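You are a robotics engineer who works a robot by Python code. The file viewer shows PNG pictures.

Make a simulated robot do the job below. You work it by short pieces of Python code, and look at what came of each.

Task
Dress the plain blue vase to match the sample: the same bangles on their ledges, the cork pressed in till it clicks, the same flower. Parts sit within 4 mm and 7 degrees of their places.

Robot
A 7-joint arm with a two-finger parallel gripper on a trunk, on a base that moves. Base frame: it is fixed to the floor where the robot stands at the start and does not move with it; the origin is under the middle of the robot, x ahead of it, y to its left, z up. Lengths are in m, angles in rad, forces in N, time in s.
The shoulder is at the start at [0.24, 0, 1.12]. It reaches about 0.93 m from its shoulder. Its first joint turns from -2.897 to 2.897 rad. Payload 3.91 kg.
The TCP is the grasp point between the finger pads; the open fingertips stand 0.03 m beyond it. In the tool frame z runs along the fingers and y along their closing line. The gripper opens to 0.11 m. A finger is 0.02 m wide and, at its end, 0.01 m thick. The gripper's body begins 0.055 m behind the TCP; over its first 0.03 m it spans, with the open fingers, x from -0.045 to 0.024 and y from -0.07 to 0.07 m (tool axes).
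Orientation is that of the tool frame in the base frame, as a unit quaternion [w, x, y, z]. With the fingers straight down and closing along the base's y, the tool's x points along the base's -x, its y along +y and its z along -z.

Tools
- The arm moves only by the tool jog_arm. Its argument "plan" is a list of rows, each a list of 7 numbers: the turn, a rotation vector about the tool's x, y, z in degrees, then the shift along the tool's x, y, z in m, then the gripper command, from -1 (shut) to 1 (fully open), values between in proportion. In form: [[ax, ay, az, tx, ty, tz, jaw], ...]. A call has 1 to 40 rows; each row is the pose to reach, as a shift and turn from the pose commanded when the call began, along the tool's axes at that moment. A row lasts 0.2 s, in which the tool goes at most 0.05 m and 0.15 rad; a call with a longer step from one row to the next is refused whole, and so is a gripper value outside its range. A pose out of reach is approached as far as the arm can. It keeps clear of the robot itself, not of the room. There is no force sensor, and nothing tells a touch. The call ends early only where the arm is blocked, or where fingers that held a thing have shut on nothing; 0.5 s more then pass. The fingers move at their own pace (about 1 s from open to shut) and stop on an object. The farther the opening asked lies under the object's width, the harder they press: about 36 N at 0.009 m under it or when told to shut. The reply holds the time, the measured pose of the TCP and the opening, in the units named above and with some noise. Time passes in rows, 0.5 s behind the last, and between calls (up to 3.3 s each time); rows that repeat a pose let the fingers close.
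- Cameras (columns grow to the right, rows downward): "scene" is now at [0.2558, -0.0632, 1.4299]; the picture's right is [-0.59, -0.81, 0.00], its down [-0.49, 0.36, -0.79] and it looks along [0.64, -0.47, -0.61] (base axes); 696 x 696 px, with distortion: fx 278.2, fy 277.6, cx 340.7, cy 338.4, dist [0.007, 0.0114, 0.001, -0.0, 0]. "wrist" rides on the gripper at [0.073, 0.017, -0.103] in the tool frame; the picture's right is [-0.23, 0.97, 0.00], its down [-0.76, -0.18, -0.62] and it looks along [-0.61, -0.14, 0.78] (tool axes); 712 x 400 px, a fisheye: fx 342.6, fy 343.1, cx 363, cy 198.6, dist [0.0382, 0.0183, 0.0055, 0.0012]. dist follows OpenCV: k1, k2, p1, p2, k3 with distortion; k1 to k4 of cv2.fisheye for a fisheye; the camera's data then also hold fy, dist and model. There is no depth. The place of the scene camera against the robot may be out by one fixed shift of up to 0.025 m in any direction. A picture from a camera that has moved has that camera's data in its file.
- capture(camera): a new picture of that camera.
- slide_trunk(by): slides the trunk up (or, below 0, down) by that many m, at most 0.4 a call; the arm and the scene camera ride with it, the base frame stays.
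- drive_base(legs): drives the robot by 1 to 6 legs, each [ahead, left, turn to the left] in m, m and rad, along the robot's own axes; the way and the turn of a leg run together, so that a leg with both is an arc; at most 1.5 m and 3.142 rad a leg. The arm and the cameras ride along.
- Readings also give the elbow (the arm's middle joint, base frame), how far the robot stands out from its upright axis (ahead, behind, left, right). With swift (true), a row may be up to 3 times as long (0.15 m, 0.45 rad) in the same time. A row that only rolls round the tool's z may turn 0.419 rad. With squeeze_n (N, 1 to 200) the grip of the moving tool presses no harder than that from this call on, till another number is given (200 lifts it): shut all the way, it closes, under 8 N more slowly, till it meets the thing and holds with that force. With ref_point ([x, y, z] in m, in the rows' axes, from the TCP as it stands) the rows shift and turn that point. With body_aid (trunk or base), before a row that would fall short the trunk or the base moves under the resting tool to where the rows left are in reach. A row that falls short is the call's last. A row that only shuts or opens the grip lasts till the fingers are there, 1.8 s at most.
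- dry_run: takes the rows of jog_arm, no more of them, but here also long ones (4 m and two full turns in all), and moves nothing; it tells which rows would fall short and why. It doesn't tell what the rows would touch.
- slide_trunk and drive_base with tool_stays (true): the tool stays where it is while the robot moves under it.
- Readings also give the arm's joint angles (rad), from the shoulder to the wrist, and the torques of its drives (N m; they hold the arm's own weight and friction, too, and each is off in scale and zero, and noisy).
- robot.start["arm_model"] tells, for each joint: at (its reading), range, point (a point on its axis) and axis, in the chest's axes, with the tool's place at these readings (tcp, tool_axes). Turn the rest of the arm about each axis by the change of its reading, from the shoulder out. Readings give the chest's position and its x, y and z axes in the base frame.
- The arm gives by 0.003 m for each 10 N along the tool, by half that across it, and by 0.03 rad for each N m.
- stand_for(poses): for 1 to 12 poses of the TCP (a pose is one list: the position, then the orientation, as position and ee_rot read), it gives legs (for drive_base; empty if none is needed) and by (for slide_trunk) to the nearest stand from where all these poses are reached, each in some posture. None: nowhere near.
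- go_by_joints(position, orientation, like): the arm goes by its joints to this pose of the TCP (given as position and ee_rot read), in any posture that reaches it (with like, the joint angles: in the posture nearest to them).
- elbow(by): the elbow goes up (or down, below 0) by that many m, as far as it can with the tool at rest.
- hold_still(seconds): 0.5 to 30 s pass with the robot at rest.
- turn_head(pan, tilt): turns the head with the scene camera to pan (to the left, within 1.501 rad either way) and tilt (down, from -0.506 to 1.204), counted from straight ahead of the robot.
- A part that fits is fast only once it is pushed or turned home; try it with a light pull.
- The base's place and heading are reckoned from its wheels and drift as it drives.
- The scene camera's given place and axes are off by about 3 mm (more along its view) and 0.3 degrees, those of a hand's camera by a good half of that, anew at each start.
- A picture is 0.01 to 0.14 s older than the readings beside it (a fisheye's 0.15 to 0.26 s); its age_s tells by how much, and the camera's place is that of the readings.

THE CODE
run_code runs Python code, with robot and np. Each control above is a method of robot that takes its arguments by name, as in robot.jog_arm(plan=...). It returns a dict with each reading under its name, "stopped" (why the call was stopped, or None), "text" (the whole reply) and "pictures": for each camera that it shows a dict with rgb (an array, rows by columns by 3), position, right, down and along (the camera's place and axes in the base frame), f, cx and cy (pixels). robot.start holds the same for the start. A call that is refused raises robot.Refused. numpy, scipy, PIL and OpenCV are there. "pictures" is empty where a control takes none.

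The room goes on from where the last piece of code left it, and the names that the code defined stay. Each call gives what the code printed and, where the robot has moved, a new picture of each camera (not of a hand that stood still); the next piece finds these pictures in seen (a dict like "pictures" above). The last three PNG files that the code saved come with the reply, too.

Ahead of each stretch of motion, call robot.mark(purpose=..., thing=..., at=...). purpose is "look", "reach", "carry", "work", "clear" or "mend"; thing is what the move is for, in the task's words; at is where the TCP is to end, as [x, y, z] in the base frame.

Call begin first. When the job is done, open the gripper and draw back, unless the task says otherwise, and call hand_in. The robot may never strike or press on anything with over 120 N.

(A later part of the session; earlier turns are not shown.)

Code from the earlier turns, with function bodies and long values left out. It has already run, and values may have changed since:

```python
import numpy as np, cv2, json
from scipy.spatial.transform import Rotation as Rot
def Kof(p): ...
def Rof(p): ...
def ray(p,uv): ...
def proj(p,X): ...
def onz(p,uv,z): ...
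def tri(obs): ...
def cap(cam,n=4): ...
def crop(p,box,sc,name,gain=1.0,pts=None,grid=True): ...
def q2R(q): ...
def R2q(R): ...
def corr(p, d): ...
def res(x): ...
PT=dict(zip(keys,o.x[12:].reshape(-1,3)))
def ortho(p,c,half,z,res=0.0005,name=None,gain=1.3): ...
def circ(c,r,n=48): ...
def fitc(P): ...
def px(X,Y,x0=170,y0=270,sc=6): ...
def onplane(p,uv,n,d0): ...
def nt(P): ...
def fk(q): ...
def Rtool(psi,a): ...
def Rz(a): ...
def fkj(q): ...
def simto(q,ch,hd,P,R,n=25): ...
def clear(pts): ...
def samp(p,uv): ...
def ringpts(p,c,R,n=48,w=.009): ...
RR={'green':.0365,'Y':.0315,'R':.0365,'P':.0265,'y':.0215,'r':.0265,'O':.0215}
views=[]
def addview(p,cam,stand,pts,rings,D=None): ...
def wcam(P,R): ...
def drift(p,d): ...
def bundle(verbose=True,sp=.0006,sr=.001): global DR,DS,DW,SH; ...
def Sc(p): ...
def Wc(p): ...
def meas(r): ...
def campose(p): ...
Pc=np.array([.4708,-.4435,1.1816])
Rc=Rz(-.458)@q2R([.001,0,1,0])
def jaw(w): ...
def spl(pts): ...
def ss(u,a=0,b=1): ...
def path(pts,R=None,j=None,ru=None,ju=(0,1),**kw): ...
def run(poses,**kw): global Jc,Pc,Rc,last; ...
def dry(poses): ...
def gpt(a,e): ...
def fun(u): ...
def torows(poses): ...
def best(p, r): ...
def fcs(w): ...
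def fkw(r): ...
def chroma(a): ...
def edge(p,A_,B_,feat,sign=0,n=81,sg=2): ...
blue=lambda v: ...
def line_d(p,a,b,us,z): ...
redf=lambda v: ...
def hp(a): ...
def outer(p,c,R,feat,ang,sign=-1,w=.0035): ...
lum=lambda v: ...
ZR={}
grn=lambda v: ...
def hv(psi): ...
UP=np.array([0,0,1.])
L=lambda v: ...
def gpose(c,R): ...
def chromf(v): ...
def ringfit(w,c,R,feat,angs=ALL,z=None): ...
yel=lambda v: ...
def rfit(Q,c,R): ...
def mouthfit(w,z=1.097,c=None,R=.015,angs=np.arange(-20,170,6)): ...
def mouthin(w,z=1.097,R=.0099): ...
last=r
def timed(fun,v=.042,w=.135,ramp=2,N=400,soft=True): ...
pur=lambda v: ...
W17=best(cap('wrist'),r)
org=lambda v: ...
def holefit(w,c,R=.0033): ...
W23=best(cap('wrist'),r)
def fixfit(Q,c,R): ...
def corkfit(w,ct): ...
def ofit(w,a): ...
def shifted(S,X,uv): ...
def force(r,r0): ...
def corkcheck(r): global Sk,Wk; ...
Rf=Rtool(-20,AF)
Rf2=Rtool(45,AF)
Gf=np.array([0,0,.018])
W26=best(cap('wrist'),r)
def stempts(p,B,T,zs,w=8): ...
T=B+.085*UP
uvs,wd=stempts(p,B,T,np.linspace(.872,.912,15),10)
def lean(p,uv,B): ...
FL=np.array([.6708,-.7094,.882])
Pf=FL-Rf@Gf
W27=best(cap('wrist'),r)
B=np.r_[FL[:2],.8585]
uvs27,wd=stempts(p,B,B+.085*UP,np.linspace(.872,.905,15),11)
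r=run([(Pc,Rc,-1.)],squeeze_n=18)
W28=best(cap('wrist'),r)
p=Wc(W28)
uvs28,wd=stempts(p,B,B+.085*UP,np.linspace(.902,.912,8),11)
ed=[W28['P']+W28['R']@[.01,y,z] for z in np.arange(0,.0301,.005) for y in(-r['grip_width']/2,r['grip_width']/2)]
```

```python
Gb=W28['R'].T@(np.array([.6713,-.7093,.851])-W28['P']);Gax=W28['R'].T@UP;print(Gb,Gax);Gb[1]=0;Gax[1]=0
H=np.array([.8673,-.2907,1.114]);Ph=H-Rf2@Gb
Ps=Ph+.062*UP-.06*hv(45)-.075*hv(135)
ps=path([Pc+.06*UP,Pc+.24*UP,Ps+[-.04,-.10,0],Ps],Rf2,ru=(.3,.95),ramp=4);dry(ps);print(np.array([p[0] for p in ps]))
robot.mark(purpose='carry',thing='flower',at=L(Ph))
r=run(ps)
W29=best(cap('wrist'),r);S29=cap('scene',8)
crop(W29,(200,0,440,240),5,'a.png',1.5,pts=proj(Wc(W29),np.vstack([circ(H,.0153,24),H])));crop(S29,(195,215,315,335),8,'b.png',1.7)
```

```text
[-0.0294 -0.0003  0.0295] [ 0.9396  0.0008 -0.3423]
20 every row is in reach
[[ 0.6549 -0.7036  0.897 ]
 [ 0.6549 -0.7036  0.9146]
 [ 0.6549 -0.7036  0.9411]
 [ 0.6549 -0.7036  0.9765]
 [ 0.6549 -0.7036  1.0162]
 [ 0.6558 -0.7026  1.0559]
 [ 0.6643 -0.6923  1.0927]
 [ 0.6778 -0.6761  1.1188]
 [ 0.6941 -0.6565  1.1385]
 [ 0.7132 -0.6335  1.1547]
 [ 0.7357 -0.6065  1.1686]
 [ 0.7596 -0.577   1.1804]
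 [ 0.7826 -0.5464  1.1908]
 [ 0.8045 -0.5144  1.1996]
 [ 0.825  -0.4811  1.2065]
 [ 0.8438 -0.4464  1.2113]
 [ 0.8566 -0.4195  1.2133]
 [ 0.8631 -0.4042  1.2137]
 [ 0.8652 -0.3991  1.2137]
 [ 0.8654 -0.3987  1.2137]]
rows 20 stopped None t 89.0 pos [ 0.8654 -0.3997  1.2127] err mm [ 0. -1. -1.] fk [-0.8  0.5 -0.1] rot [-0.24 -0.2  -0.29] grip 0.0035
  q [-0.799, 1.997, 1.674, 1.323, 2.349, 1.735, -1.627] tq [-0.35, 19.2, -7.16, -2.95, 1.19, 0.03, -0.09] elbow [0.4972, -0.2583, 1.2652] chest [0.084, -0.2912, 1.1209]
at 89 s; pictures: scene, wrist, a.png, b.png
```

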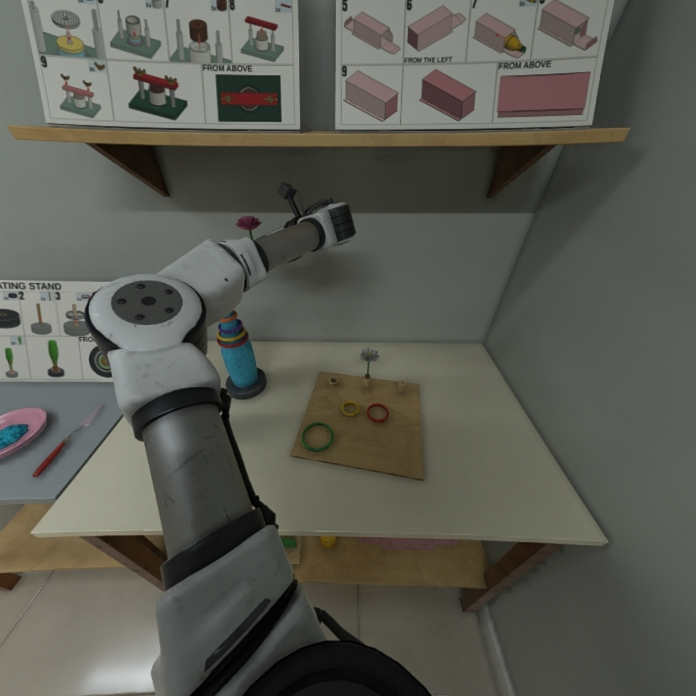

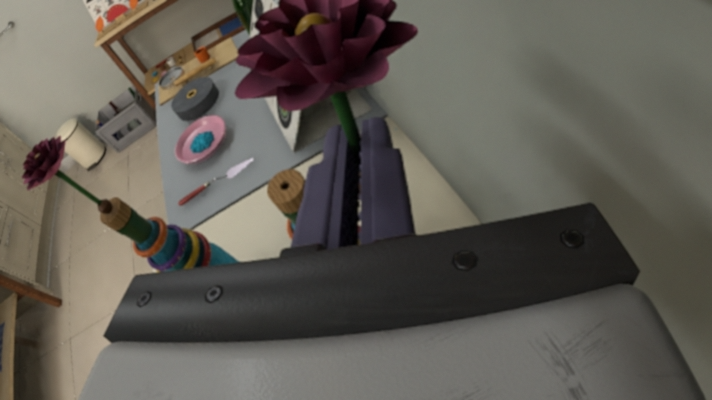

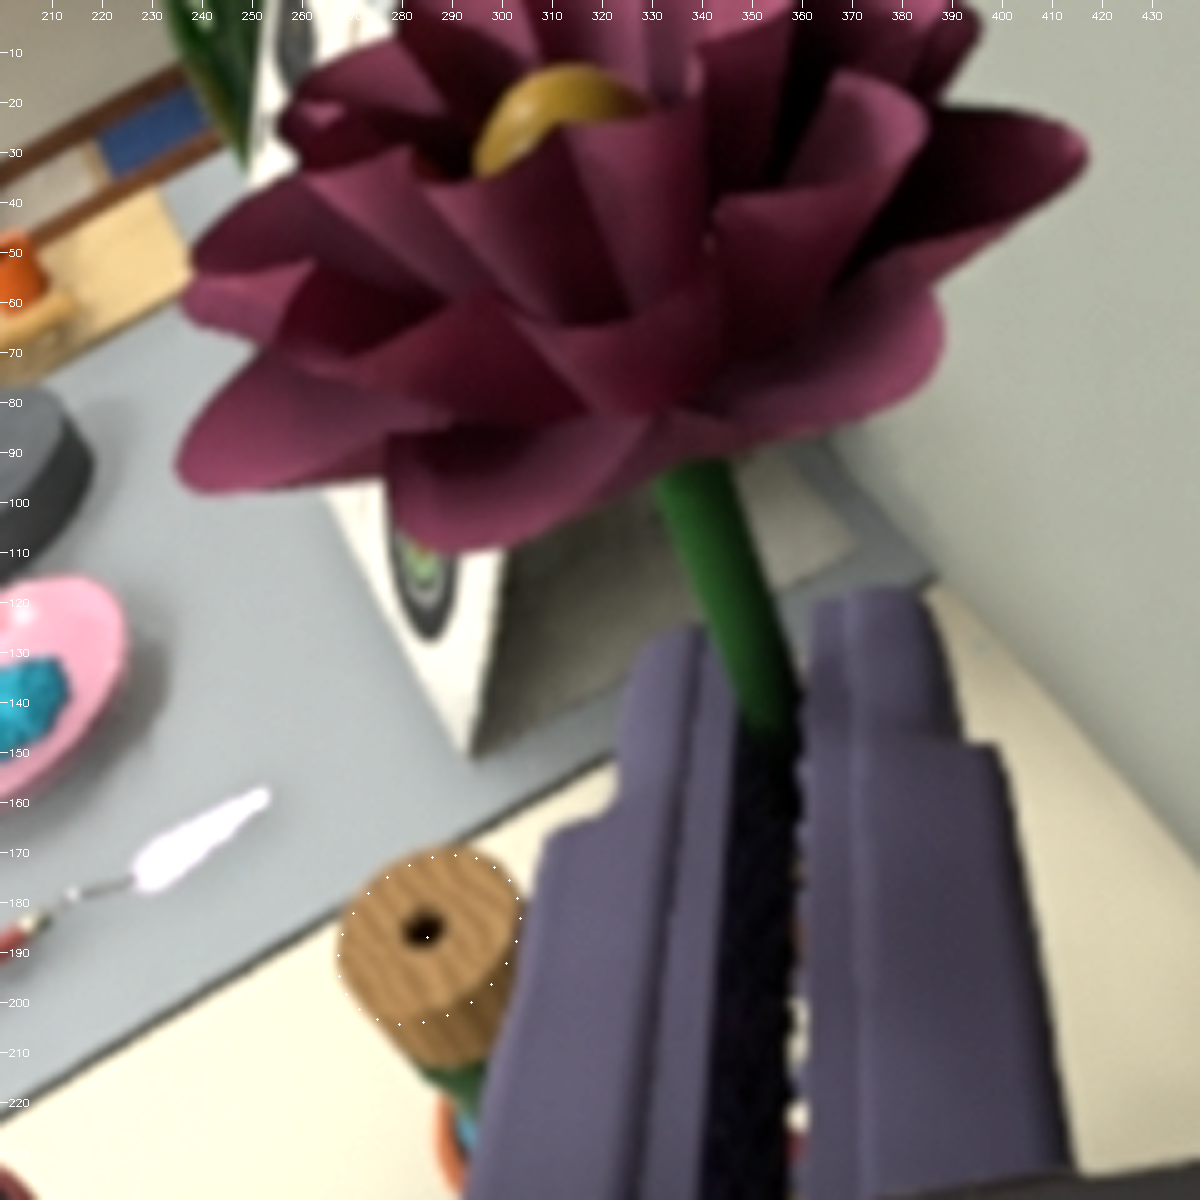

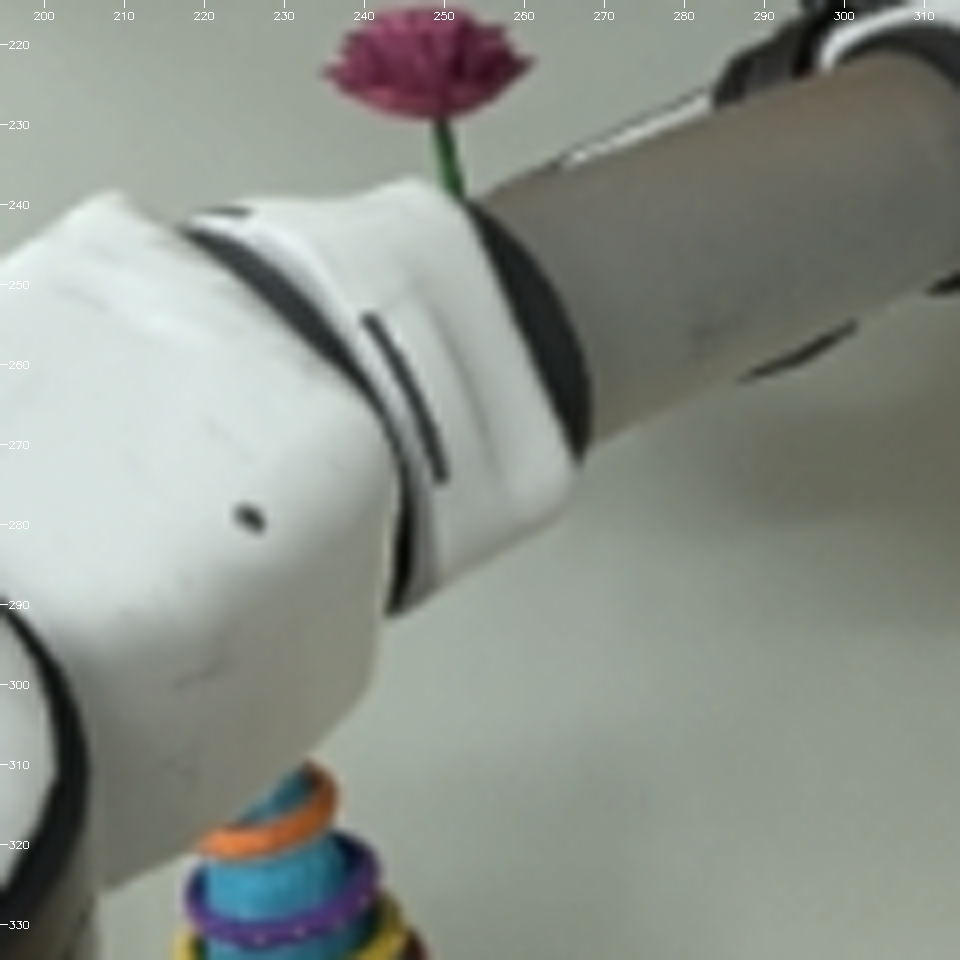

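```python
for z in(1.113,1.114,1.115,1.116):
    c_,R_,uv=holefit(W29,np.r_[H[:2],z]);uvk=outer(Wc(W29),c_,.0153,blue,np.arange(10,160,5),+1,.002);print(z,c_,R_,rfit(onz(Wc(W29),uvk,z-.0005),c_,.0153))
print(W29['P']-Pc,campose(seen['wrist'])[0]-Pc,np.degrees(Rot.from_matrix(W29['R']@Rc.T).as_rotvec()))
CH=np.array([.084,-.2895,1.12]);q,pts,e=simto(np.array(last['joint angles']),CH,-.458,Ph+.05*UP,Rf2)
o_=Sc(S29)['position']
def los(pts,X):
    Lk=np.vstack([np.linspace(pts[i],pts[i+1],30) for i in(2,3,4)]);d=(X-o_)/np.linalg.norm(X-o_);dd=np.linalg.norm(np.cross(Lk-o_,d),axis=1);i=dd.argmin();return round(dd[i],3),i
for it in range(16):
    print(np.round(q,2),np.round(pts[3],3),los(pts,H),los(pts,H+.04*UP),round(clear(pts),3))
    n=np.linalg.svd(fkj(q)[3])[2][-1];n*=-np.sign(n[1]);q,pts,e=simto(q+n*.1,CH,-.458,Ph+.05*UP,Rf2,1)
```

```text
1.113 [ 0.8681 -0.2888  1.113 ] 0.003025083177985705 [ 0.8686 -0.2879  0.0154]
1.114 [ 0.8679 -0.2894  1.114 ] 0.0030651472368840344 [ 0.8684 -0.2887  0.0153]
1.115 [ 0.8677 -0.2901  1.115 ] 0.0030994940049146736 [ 0.8682 -0.2895  0.0152]
1.116 [ 0.8675 -0.2909  1.116 ] 0.0031586298332555384 [ 0.868  -0.2903  0.0151]
[-0.0003  0.     -0.0003] [ 0.0002  0.0001 -0.0002] [-0.3216 -0.151  -0.2535]
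[-1.05  2.    1.64  1.5   2.35  1.65 -1.64] [ 0.466 -0.181  1.268] (np.float64(0.036), np.int64(68)) (np.float64(0.015), np.int64(69)) 0.22
[-1.05  1.96  1.59  1.5   2.41  1.69 -1.6 ] [ 0.47  -0.177  1.255] (np.float64(0.031), np.int64(69)) (np.float64(0.01), np.int64(70)) 0.213
[-1.05  1.91  1.54  1.5   2.46  1.72 -1.57] [ 0.475 -0.174  1.24 ] (np.float64(0.026), np.int64(69)) (np.float64(0.005), np.int64(70)) 0.207
[-1.05  1.86  1.49  1.5   2.52  1.75 -1.53] [ 0.479 -0.172  1.226] (np.float64(0.021), np.int64(69)) (np.float64(0.002), np.int64(70)) 0.201
[-1.04  1.82  1.44  1.5   2.57  1.77 -1.49] [ 0.483 -0.171  1.212] (np.float64(0.016), np.int64(69)) (np.float64(0.006), np.int64(71)) 0.196
[-1.03  1.77  1.39  1.5   2.63  1.8  -1.45] [ 0.487 -0.171  1.198] (np.float64(0.011), np.int64(70)) (np.float64(0.011), np.int64(71)) 0.193
[-1.02  1.73  1.34  1.5   2.69  1.82 -1.41] [ 0.491 -0.172  1.183] (np.float64(0.005), np.int64(70)) (np.float64(0.016), np.int64(71)) 0.19
[-1.01  1.68  1.3   1.5   2.75  1.83 -1.36] [ 0.495 -0.174  1.169] (np.float64(0.001), np.int64(70)) (np.float64(0.022), np.int64(71)) 0.189
[-1.    1.64  1.25  1.5   2.81  1.85 -1.32] [ 0.498 -0.177  1.156] (np.float64(0.006), np.int64(70)) (np.float64(0.027), np.int64(72)) 0.188
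[-0.99  1.6   1.21  1.5   2.86  1.86 -1.28] [ 0.5   -0.181  1.144] (np.float64(0.011), np.int64(70)) (np.float64(0.031), np.int64(72)) 0.188
[-0.99  1.6   1.21  1.5   2.86  1.86 -1.28] [ 0.5   -0.181  1.144] (np.float64(0.011), np.int64(70)) (np.float64(0.031), np.int64(72)) 0.188
[-0.99  1.6   1.21  1.5   2.86  1.86 -1.28] [ 0.5   -0.181  1.144] (np.float64(0.011), np.int64(70)) (np.float64(0.031), np.int64(72)) 0.188
[-0.99  1.6   1.21  1.5   2.86  1.86 -1.28] [ 0.5   -0.181  1.144] (np.float64(0.011), np.int64(70)) (np.float64(0.031), np.int64(72)) 0.188
[-0.99  1.6   1.21  1.5   2.86  1.86 -1.28] [ 0.5   -0.181  1.144] (np.float64(0.011), np.int64(70)) (np.float64(0.031), np.int64(72)) 0.188
[-0.99  1.6   1.21  1.5   2.86  1.86 -1.28] [ 0.5   -0.181  1.144] (np.float64(0.011), np.int64(70)) (np.float64(0.031), np.int64(72)) 0.188
[-0.99  1.6   1.21  1.5   2.86  1.86 -1.28] [ 0.5   -0.181  1.144] (np.float64(0.011), np.int64(70)) (np.float64(0.031), np.int64(72)) 0.188
at 89 s; pictures: none, as the robot has not moved
```

```python
H=np.array([.8677,-.2900,1.114]);dR=Rot.from_rotvec(np.radians([-.15,-.07,-.22])).as_matrix()
Gt=Gb-.04*Gax;Pt=H+.010*UP-dR@Rf2@Gt-np.array([0,.0003,0])
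r=run(path([Pt+.008*UP+[0,-.01,0],Pt],v=.03))
def flcheck(r):
    global Wf,Sf,tipw
    Wf=best(cap('wrist'),r);Sf=cap('scene',10);tipw=Wf['P']+Wf['R']@Gt;print('tip-H mm',(tipw-H)*1e3,'P-Pc',(Wf['P']-Pc)*1e3)
    crop(Sf,(195,265,250,325),15,'b.png',1.7);crop(Wf,(220,0,440,250),4,'a.png',1.5)
flcheck(r)
```

```text
rows 7 stopped None t 90.7 pos [ 0.8552 -0.3035  1.2024] err mm [ 0.2 -0.9  0.7] fk [-0.1  0.8 -0.3] rot [-0.18  0.31  0.19] grip 0.0035
  q [-1.047, 2.0, 1.637, 1.492, 2.349, 1.658, -1.63] tq [0.72, 17.4, -7.37, -3.48, 1.24, -0.13, -0.08] elbow [0.4668, -0.1824, 1.2707] chest [0.084, -0.2912, 1.1209]
tip-H mm [-0.6165  0.0049 10.2085] P-Pc [0.0075 0.239  0.2972]
at 91 s; pictures: scene, wrist, b.png, a.png
```

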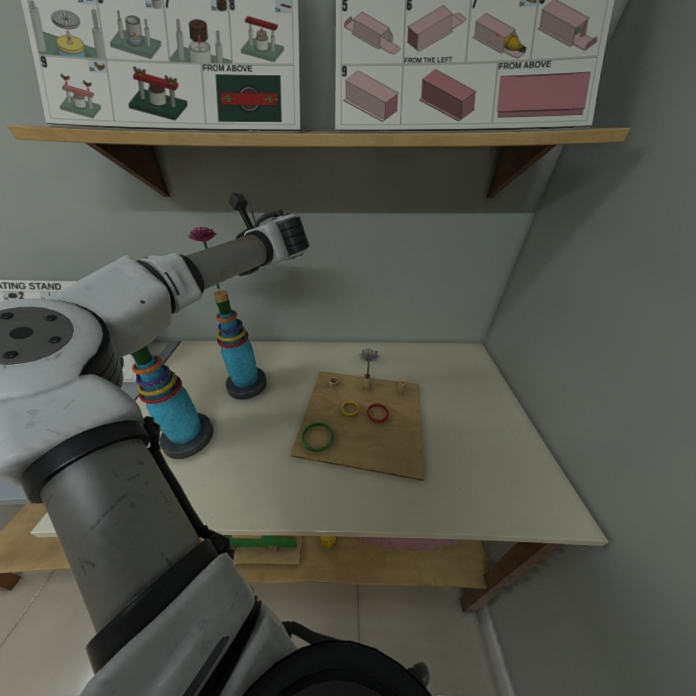

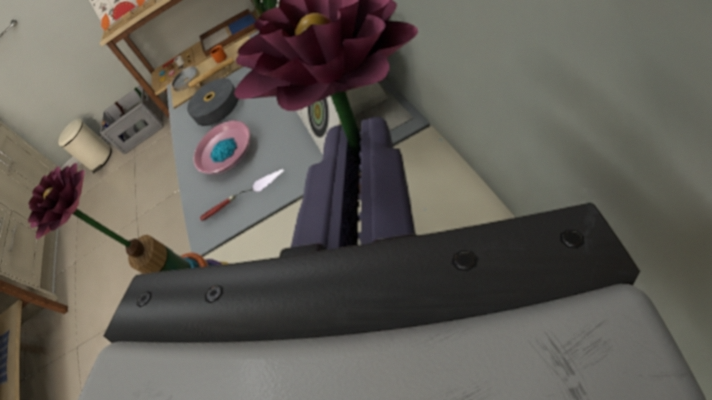

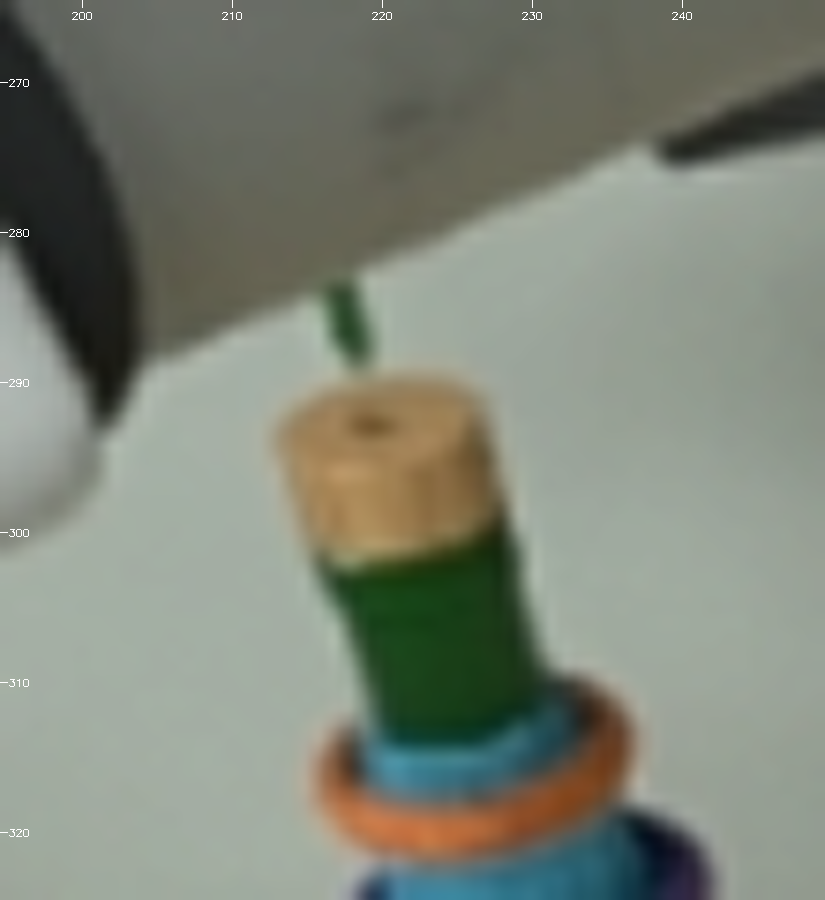

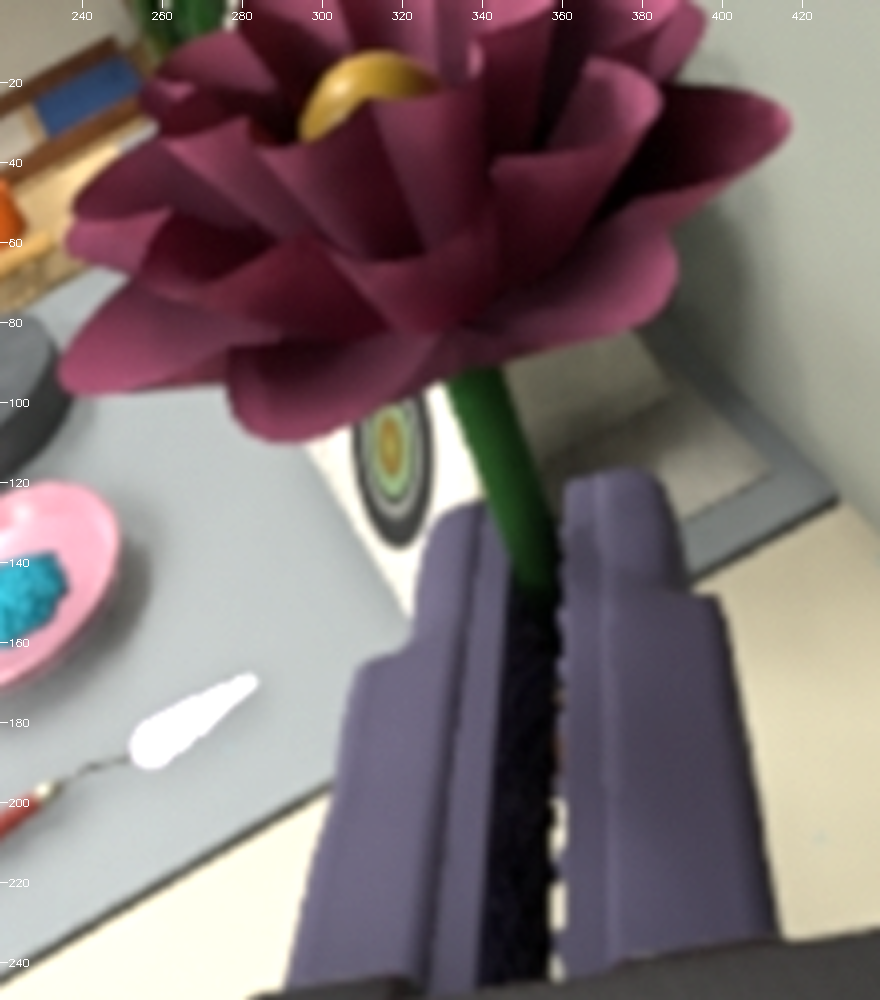

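```python
def scenecheck(S,rows):
    a=S['rgb'].astype(float);p=Sc(S);out=[]
    for v in rows:
        us=np.arange(213,224);g=a[v,us,0];bg=np.median(np.r_[g[:2],g[-3:]]);w=np.clip(bg-g-4,0,None);out.append(((us*w).sum()/w.sum(),v))
    sub=a[291:296,216:224,0];w=np.clip(np.percentile(sub,60)-sub-5,0,None);vv,uu=np.mgrid[291:296,216:224];h=((uu*w).sum()/w.sum(),(vv*w).sum()/w.sum())
    az=lambda uv:np.arctan2(*ray(p,uv)[:,[1,0]].T);D=np.linalg.norm((H-p['position'])[:2])
    print('hole',h,'stem left of hole mm',(az(out)-az([h]))*D*1e3)
    eL=[edge(S,np.array([210.,v]),np.array([217.5,v]),blue,-1,sg=4)[0] for v in(296,297,298,299)];eR=[edge(S,np.array([224.,v]),np.array([231.,v]),blue,+1,sg=4)[0] for v in(293,294,295,296)]
    print('cork mid left of hole mm',((az(eL).mean()+az(eR).mean())/2-az([h]))*D*1e3,(az(eL).mean()-az(eR).mean())*D*1e3)
    eL=[edge(S,np.array([214.,v]),np.array([222,v]),blue,-1,sg=4)[0] for v in(307,308,309,310)];eR=[edge(S,np.array([225.,v]),np.array([233.,v]),blue,+1,sg=4)[0] for v in(304,305,306,307)]
    print('neck mid left of hole mm',((az(eL).mean()+az(eR).mean())/2-az([h]))*D*1e3)
scenecheck(Sf,[284,285,286,287,288])
```

```text
hole (np.float64(219.28787878787878), np.float64(292.6818181818182)) stem left of hole mm [ 1.7316  0.4559 -0.9956 -0.7532 -0.66  ]
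cork mid left of hole mm [-0.9958] 30.80040036946901
neck mid left of hole mm [-1.1615]
at 91 s; pictures: none, as the robot has not moved
```

```python
def scenecheck(S,rows):
    p=Sc(S);az=lambda uv:np.arctan2(*ray(p,uv)[:,[1,0]].T);D=np.linalg.norm((H-p['position'])[:2])
    for c in range(3):
        f=lambda v:v[:,c];a=S['rgb'].astype(float);out=[]
        for v in rows:
            us=np.arange(214,224);g=a[v,us,c];bg=np.median(np.r_[g[:1],g[-3:]]);w=np.clip(bg-g-4,0,None);out.append(((us*w).sum()/w.sum(),v))
        eL=[edge(S,np.array([214.,v]),np.array([222,v]),f,-1,sg=4)[0] for v in(307,308,309,310)];eR=[edge(S,np.array([225.,v]),np.array([233.,v]),f,+1,sg=4)[0] for v in(304,305,306,307)]
        print(c,'stem left of neck axis mm',(az(out)-(az(eL).mean()+az(eR).mean())/2)*D*1e3)
scenecheck(Sf,[286,287,288])
```

```text
0 stem left of neck axis mm [0.1711 0.4204 0.5052]
1 stem left of neck axis mm [0.0982 0.4262 0.3799]
2 stem left of neck axis mm [0.1897 0.3949 0.4481]
at 91 s; pictures: none, as the robot has not moved
```

```python
r0=last;Wf0=Wf;d=np.array([.0004,0,0]);Gc=Gt+.016*Gax
r=run(path([Pc+d-.002*UP,Pc+d-.016*UP],v=.007))
flcheck(r);print('F',force(r,r0))
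def slip(a,b):
    g=lambda w:cv2.cvtColor(w['rgb'][5:85,280:385],cv2.COLOR_RGB2GRAY).astype(np.float32)
    return cv2.findTransformECC(g(a),g(b),np.eye(2,3,dtype=np.float32),cv2.MOTION_TRANSLATION,(3,100,1e-5),None,3)[1][:,2]
print('slip px',slip(Wf0,Wf))
```

```text
rows 6 stopped None t 92.0 pos [ 0.8559 -0.3037  1.1851] err mm [ 0.5 -1.1 -0.6] fk [ 0.4 -0.7 -0.2] rot [-0.21  0.29  0.05] grip 0.0035
  q [-1.045, 1.981, 1.655, 1.508, 2.367, 1.656, -1.655] tq [0.34, 18.12, -7.97, -3.15, 1.11, -0.05, -0.06] elbow [0.4688, -0.1817, 1.2612] chest [0.084, -0.2912, 1.1209]
tip-H mm [ 0.4777 -1.1432 -6.4053] P-Pc [ 0.6299 -0.9566 -0.3352]
F [ 1.1209  0.4941 -0.6939]
slip px [-0.0054  0.038 ]
at 92 s; pictures: scene, wrist, b.png, a.png
```

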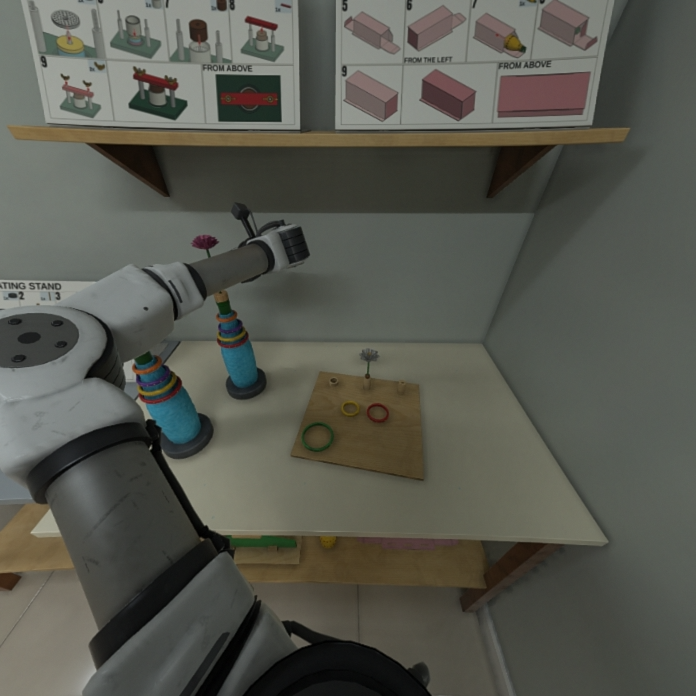

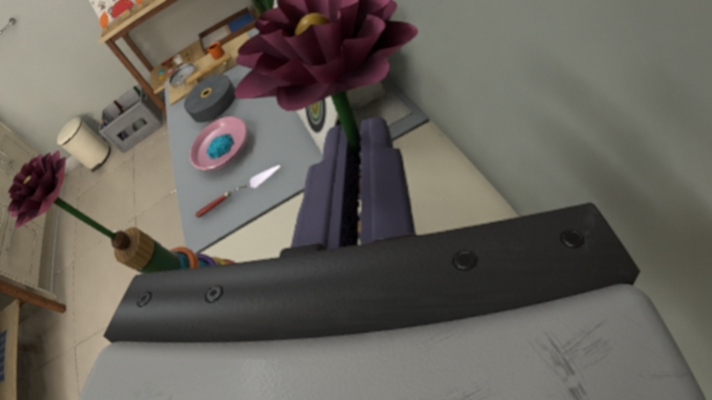

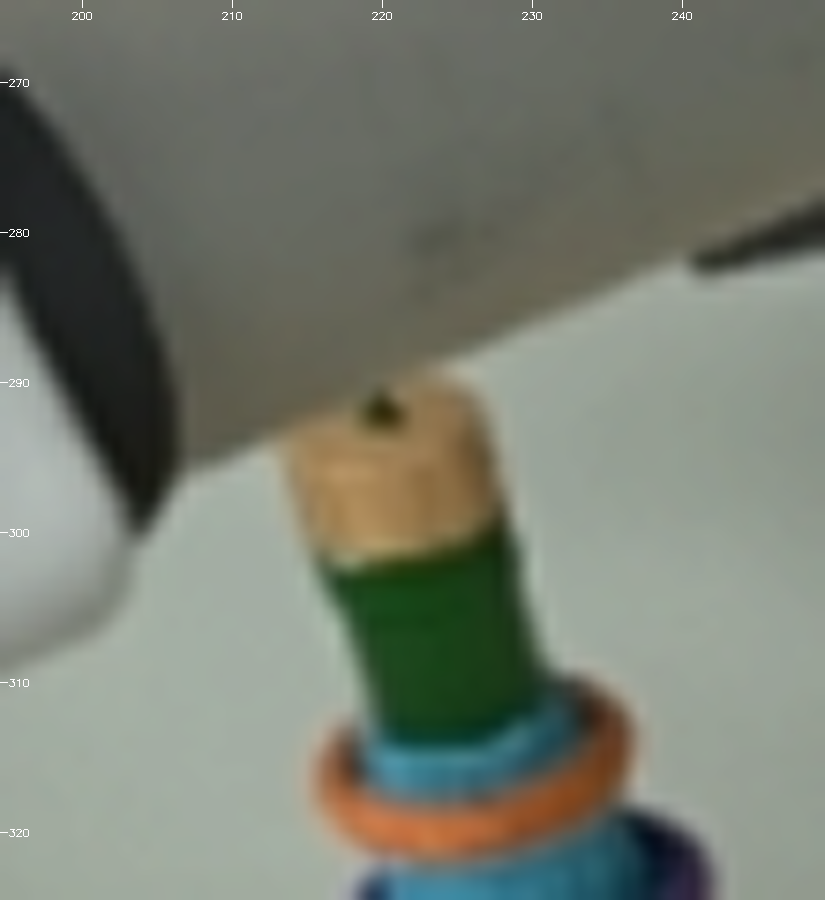

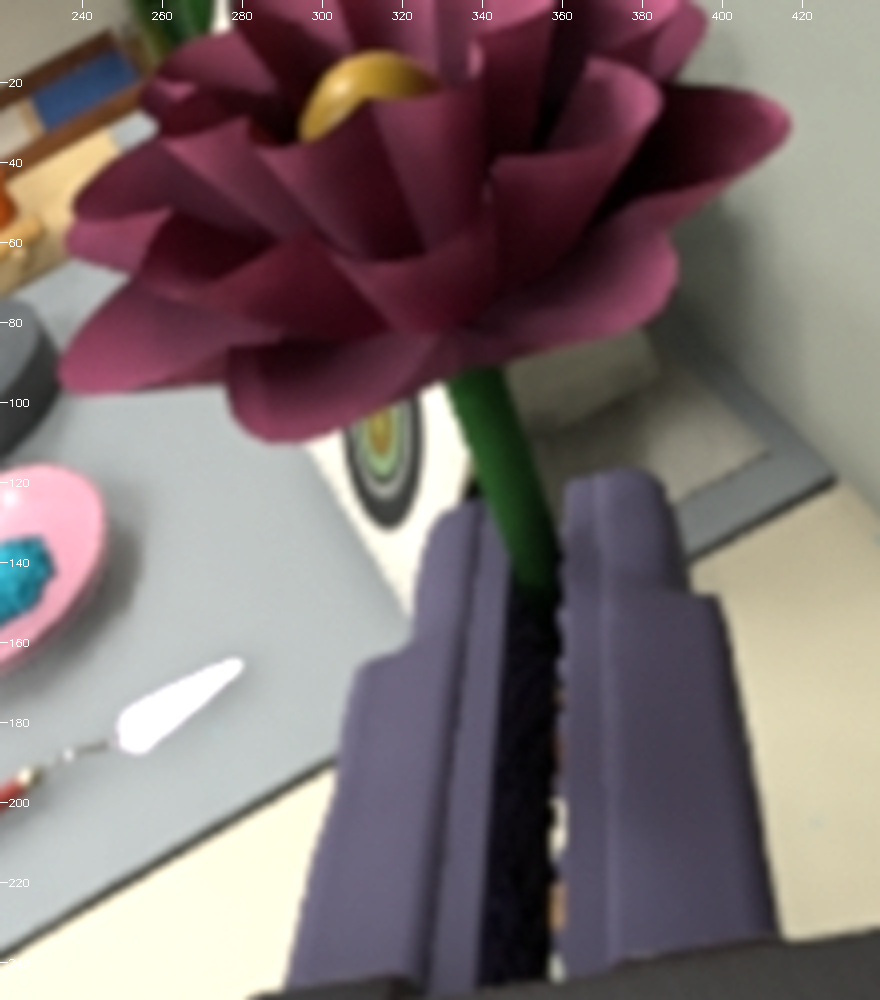

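```python
d=np.array([-.0001,.0005,0])
r=run(path([Pc+d-.004*UP,Pc+d-.0345*UP],v=.010))
flcheck(r);print('F',force(r,r0),'slip px',slip(Wf0,Wf),'bead bottom',Wf['P']+Wf['R']@Gb)
```

```text
rows 7 stopped None t 93.7 pos [ 0.8544 -0.3032  1.1532] err mm [-0.9 -1.1  2. ] fk [0.  0.6 0.6] rot [-0.03 -0.08  0.19] grip 0.0035
  q [-1.049, 1.939, 1.691, 1.543, 2.407, 1.658, -1.71] tq [0.64, 15.12, -6.39, -2.83, 0.46, -0.24, -0.14] elbow [0.475, -0.1786, 1.2434] chest [0.0835, -0.2911, 1.121]
tip-H mm [  0.1993   0.3963 -39.4203] P-Pc [ 0.0359 -0.1431  1.0475]
F [0.0255 0.1401 3.6345] slip px [-0.1667  0.0663] bead bottom [ 0.8679 -0.2896  1.1146]
at 94 s; pictures: scene, wrist, b.png, a.png
```

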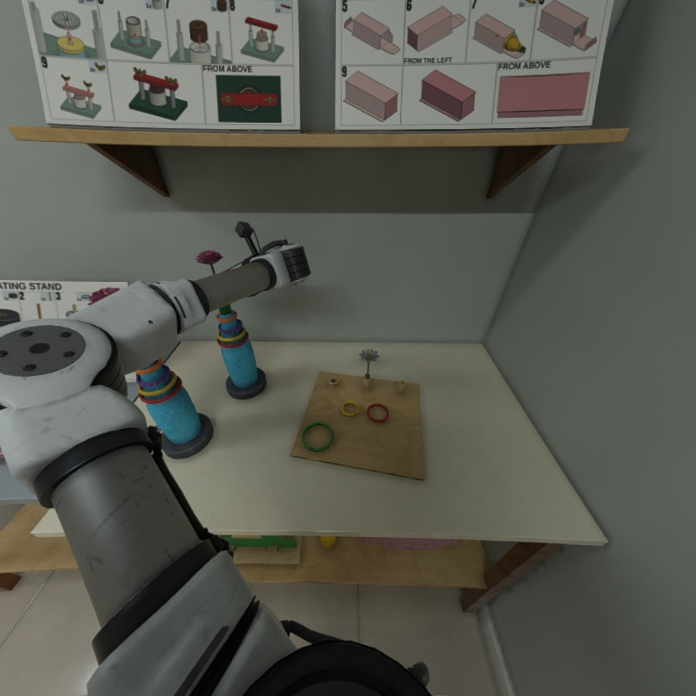

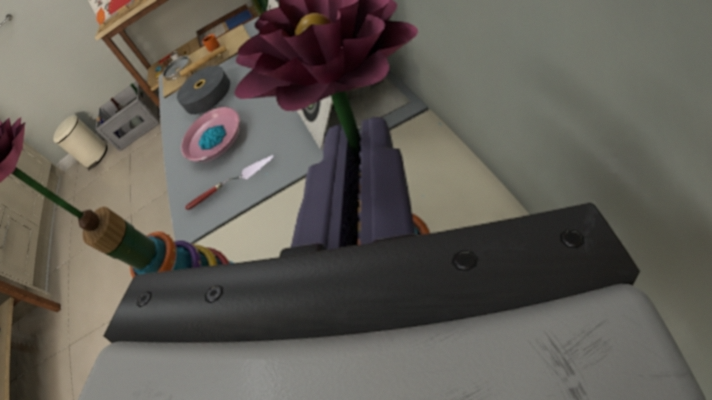

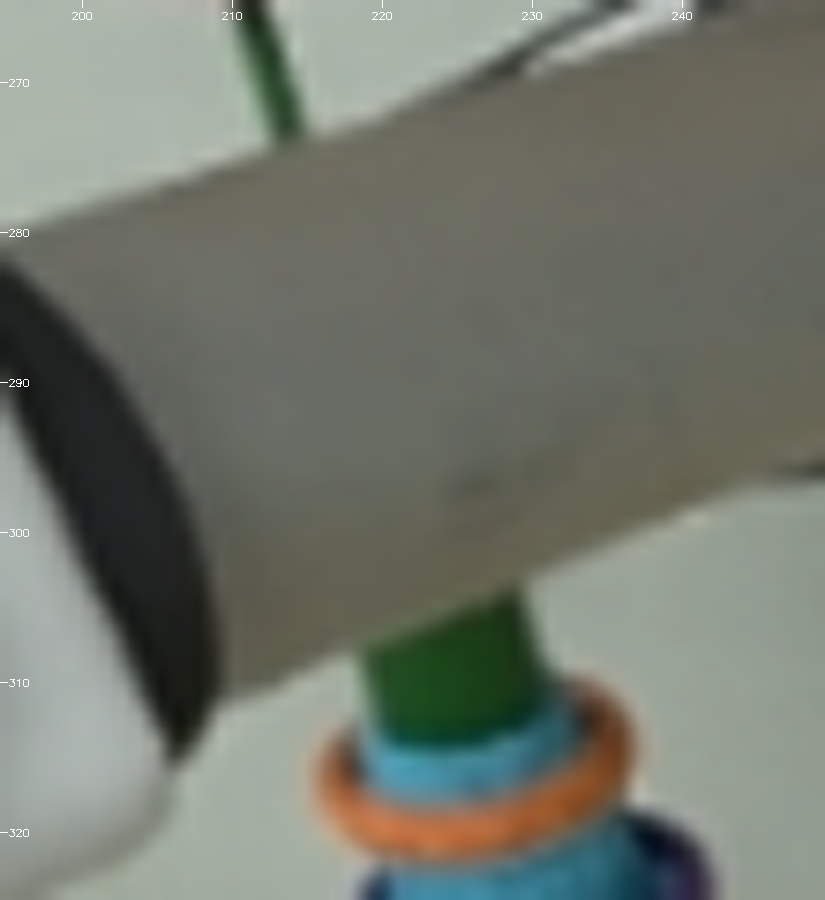

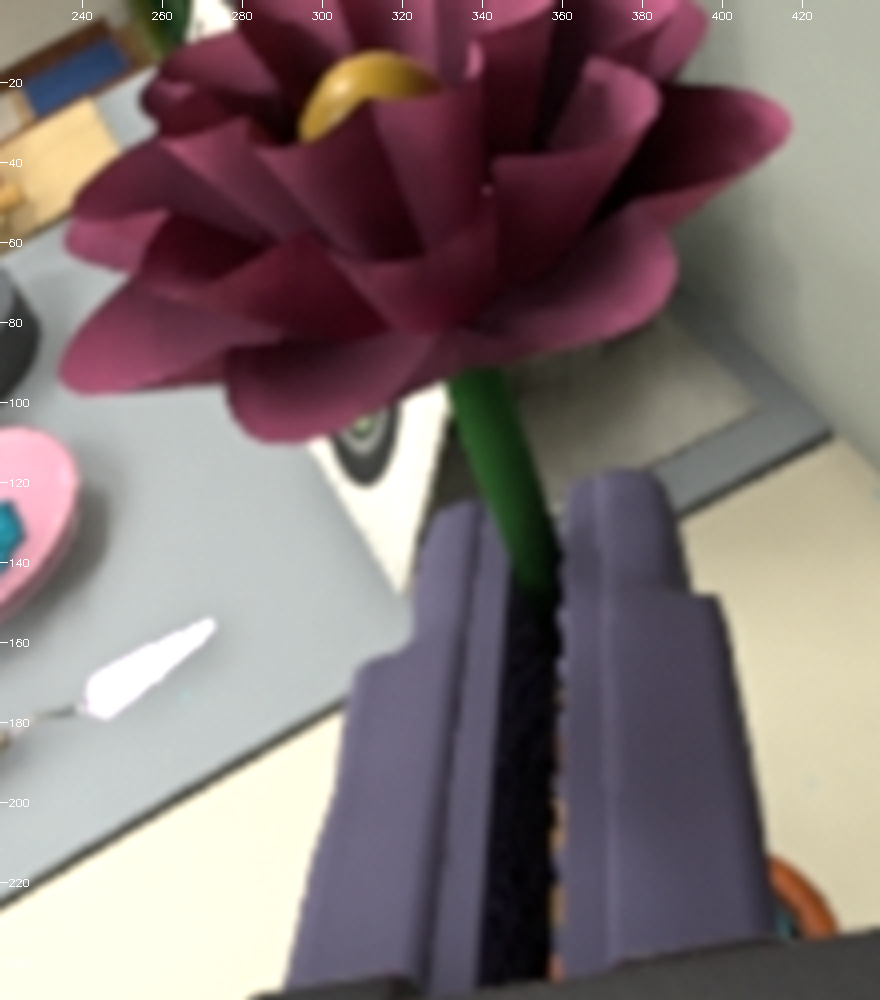

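```python
Pe=Pc-.15*hv(45)+.005*UP
robot.mark(purpose='clear',thing='flower',at=L(Pe))
first=[(Pc.copy(),Rc.copy(),jaw(.04))];Jc=jaw(.04)
r=run(first+path([Pe],j=1.,ju=(.1,.9),v=.035))
WE=best(cap('wrist',6),r);SE=cap('scene',6)
crop(WE,(120,0,480,260),4,'a.png',1.4);crop(SE,(70,230,450,490),3,'b.png',1.5)
```

```text
rows 9 stopped None t 96.5 pos [ 0.75   -0.4071  1.1563] err mm [0.7 1.  0.1] fk [ 0.5  1.7 -0.6] rot [ 0.07  0.38 -0.22] grip 0.1099
  q [-0.953, 1.99, 1.623, 1.819, 2.29, 1.974, -1.895] tq [0.82, 15.58, -7.88, -3.14, 0.91, 0.31, -0.03] elbow [0.4817, -0.2088, 1.266] chest [0.084, -0.2911, 1.1211]
at 97 s; pictures: scene, wrist, a.png, b.png
```

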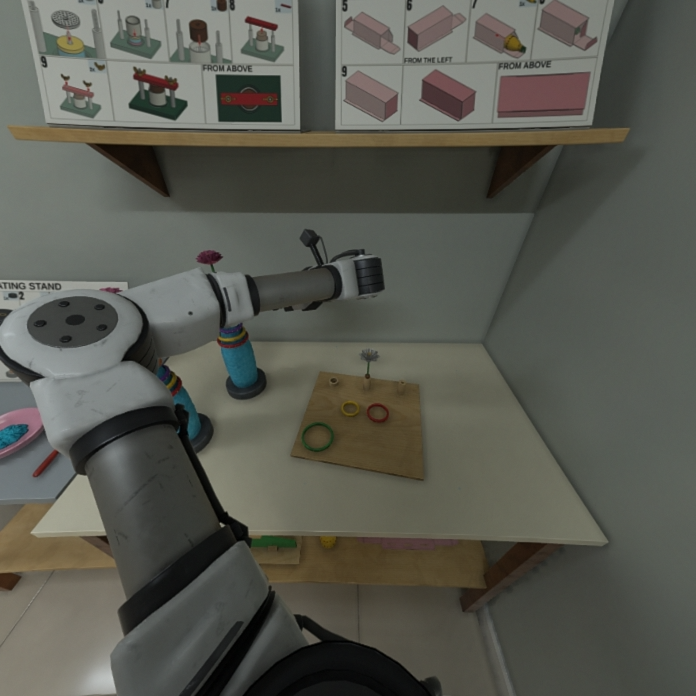

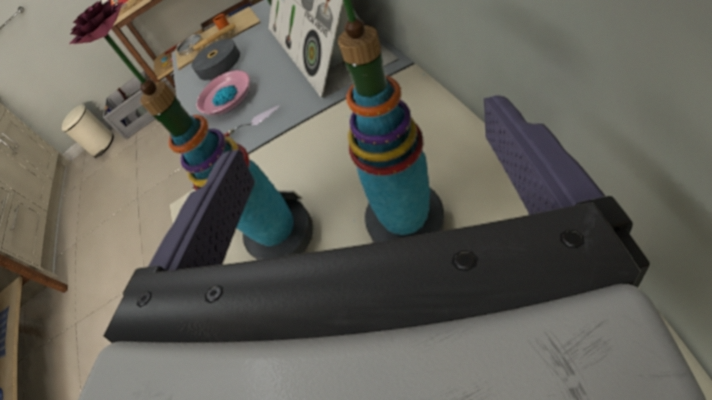

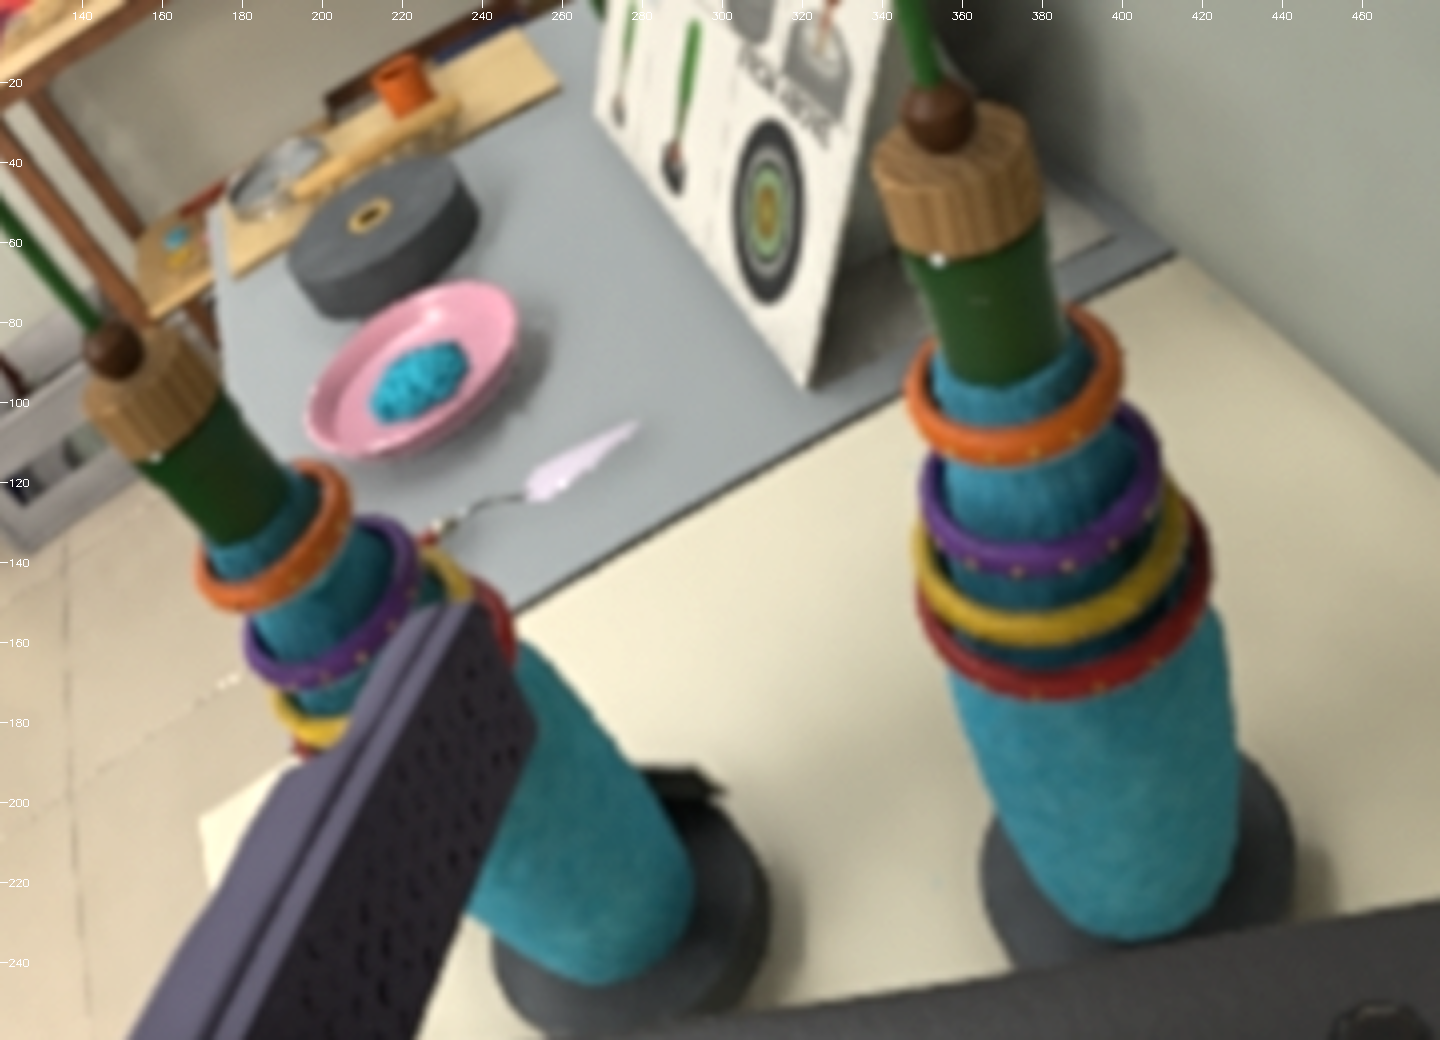

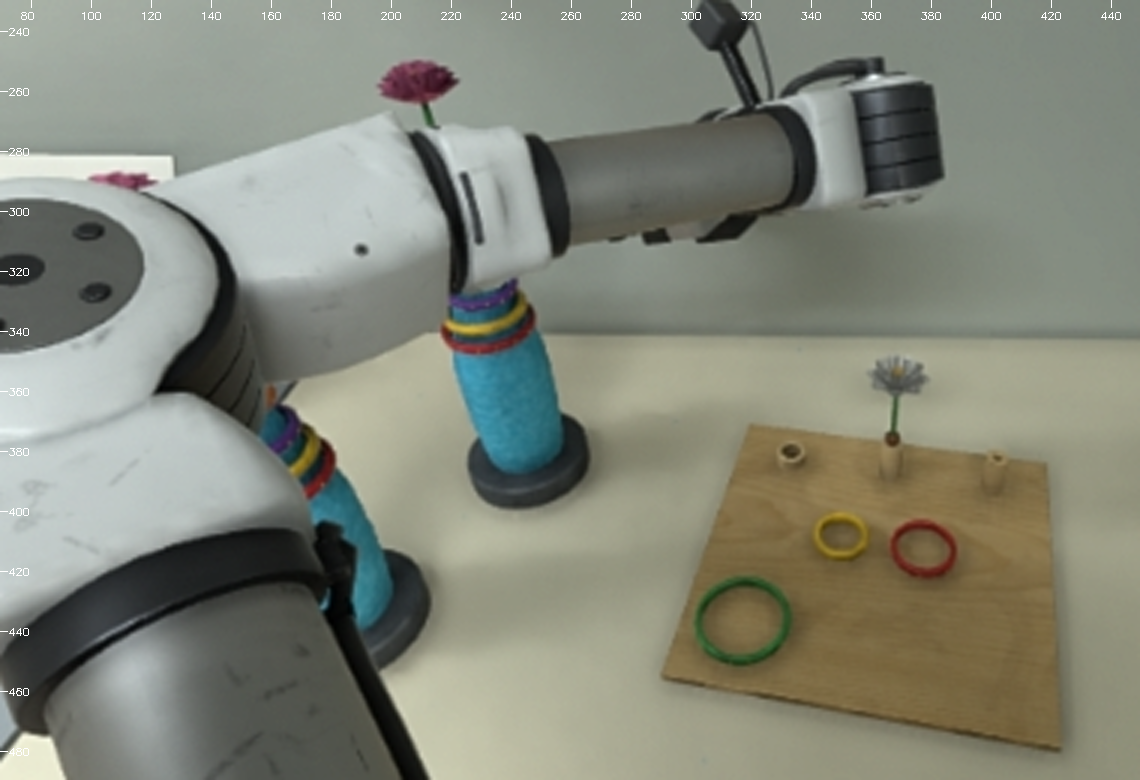

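```python
p=Wc(WE)
def onaxis(p,uv,xy):
    d=ray(p,[uv])[0];t=(np.array(xy)-p['position'][:2])@d[:2]/(d[:2]@d[:2]);return p['position']+d*t
VSa=[.7363,-.1364]
print('bead mine',onaxis(p,px(939,117,120,0,4),H[:2]),'sample',onaxis(p,px(113,351,120,0,4),VSa))
pts=[]
for xy in(H[:2],VSa):
    for k in 'RYPO':pts.append(circ(np.r_[xy,ZR[k]],RR[k],40))
    pts+= [circ(np.r_[xy,1.114],.0153,20),circ(np.r_[xy,1.0975],.0153,20)]
crop(WE,(130,0,440,200),5,'a.png',1.5,pts=proj(p,np.vstack(pts)))
crop(SE,(185,240,245,290),12,'b.png',1.5,pts=proj(shifted(SE,H,(219.6,292.7)),np.vstack([circ(np.r_[H[:2],1.205],.032,24),[np.r_[H[:2],z] for z in np.arange(1.15,1.21,.01)]])))
uv,_=stempts(p,H,H+.1*UP,np.linspace(1.133,1.146,8),7);print(uv,lean(p,uv,H+.025*UP))
```

```text
bead mine [ 0.867  -0.2894  1.1214] sample [ 0.7351 -0.1363  1.1224]
[[352.3398  15.343 ]
 [352.4692  13.0154]
 [352.7071  10.639 ]
 [353.0074   8.2269]
 [352.3993   6.0572]
 [351.3491   3.9972]
 [350.2459   1.9354]
 [349.5274  -0.2543]] (np.float64(136.6), 'off mm', np.float64(-1.55), 'lean deg', np.float64(-4.44))
at 97 s; pictures: a.png, b.png
```

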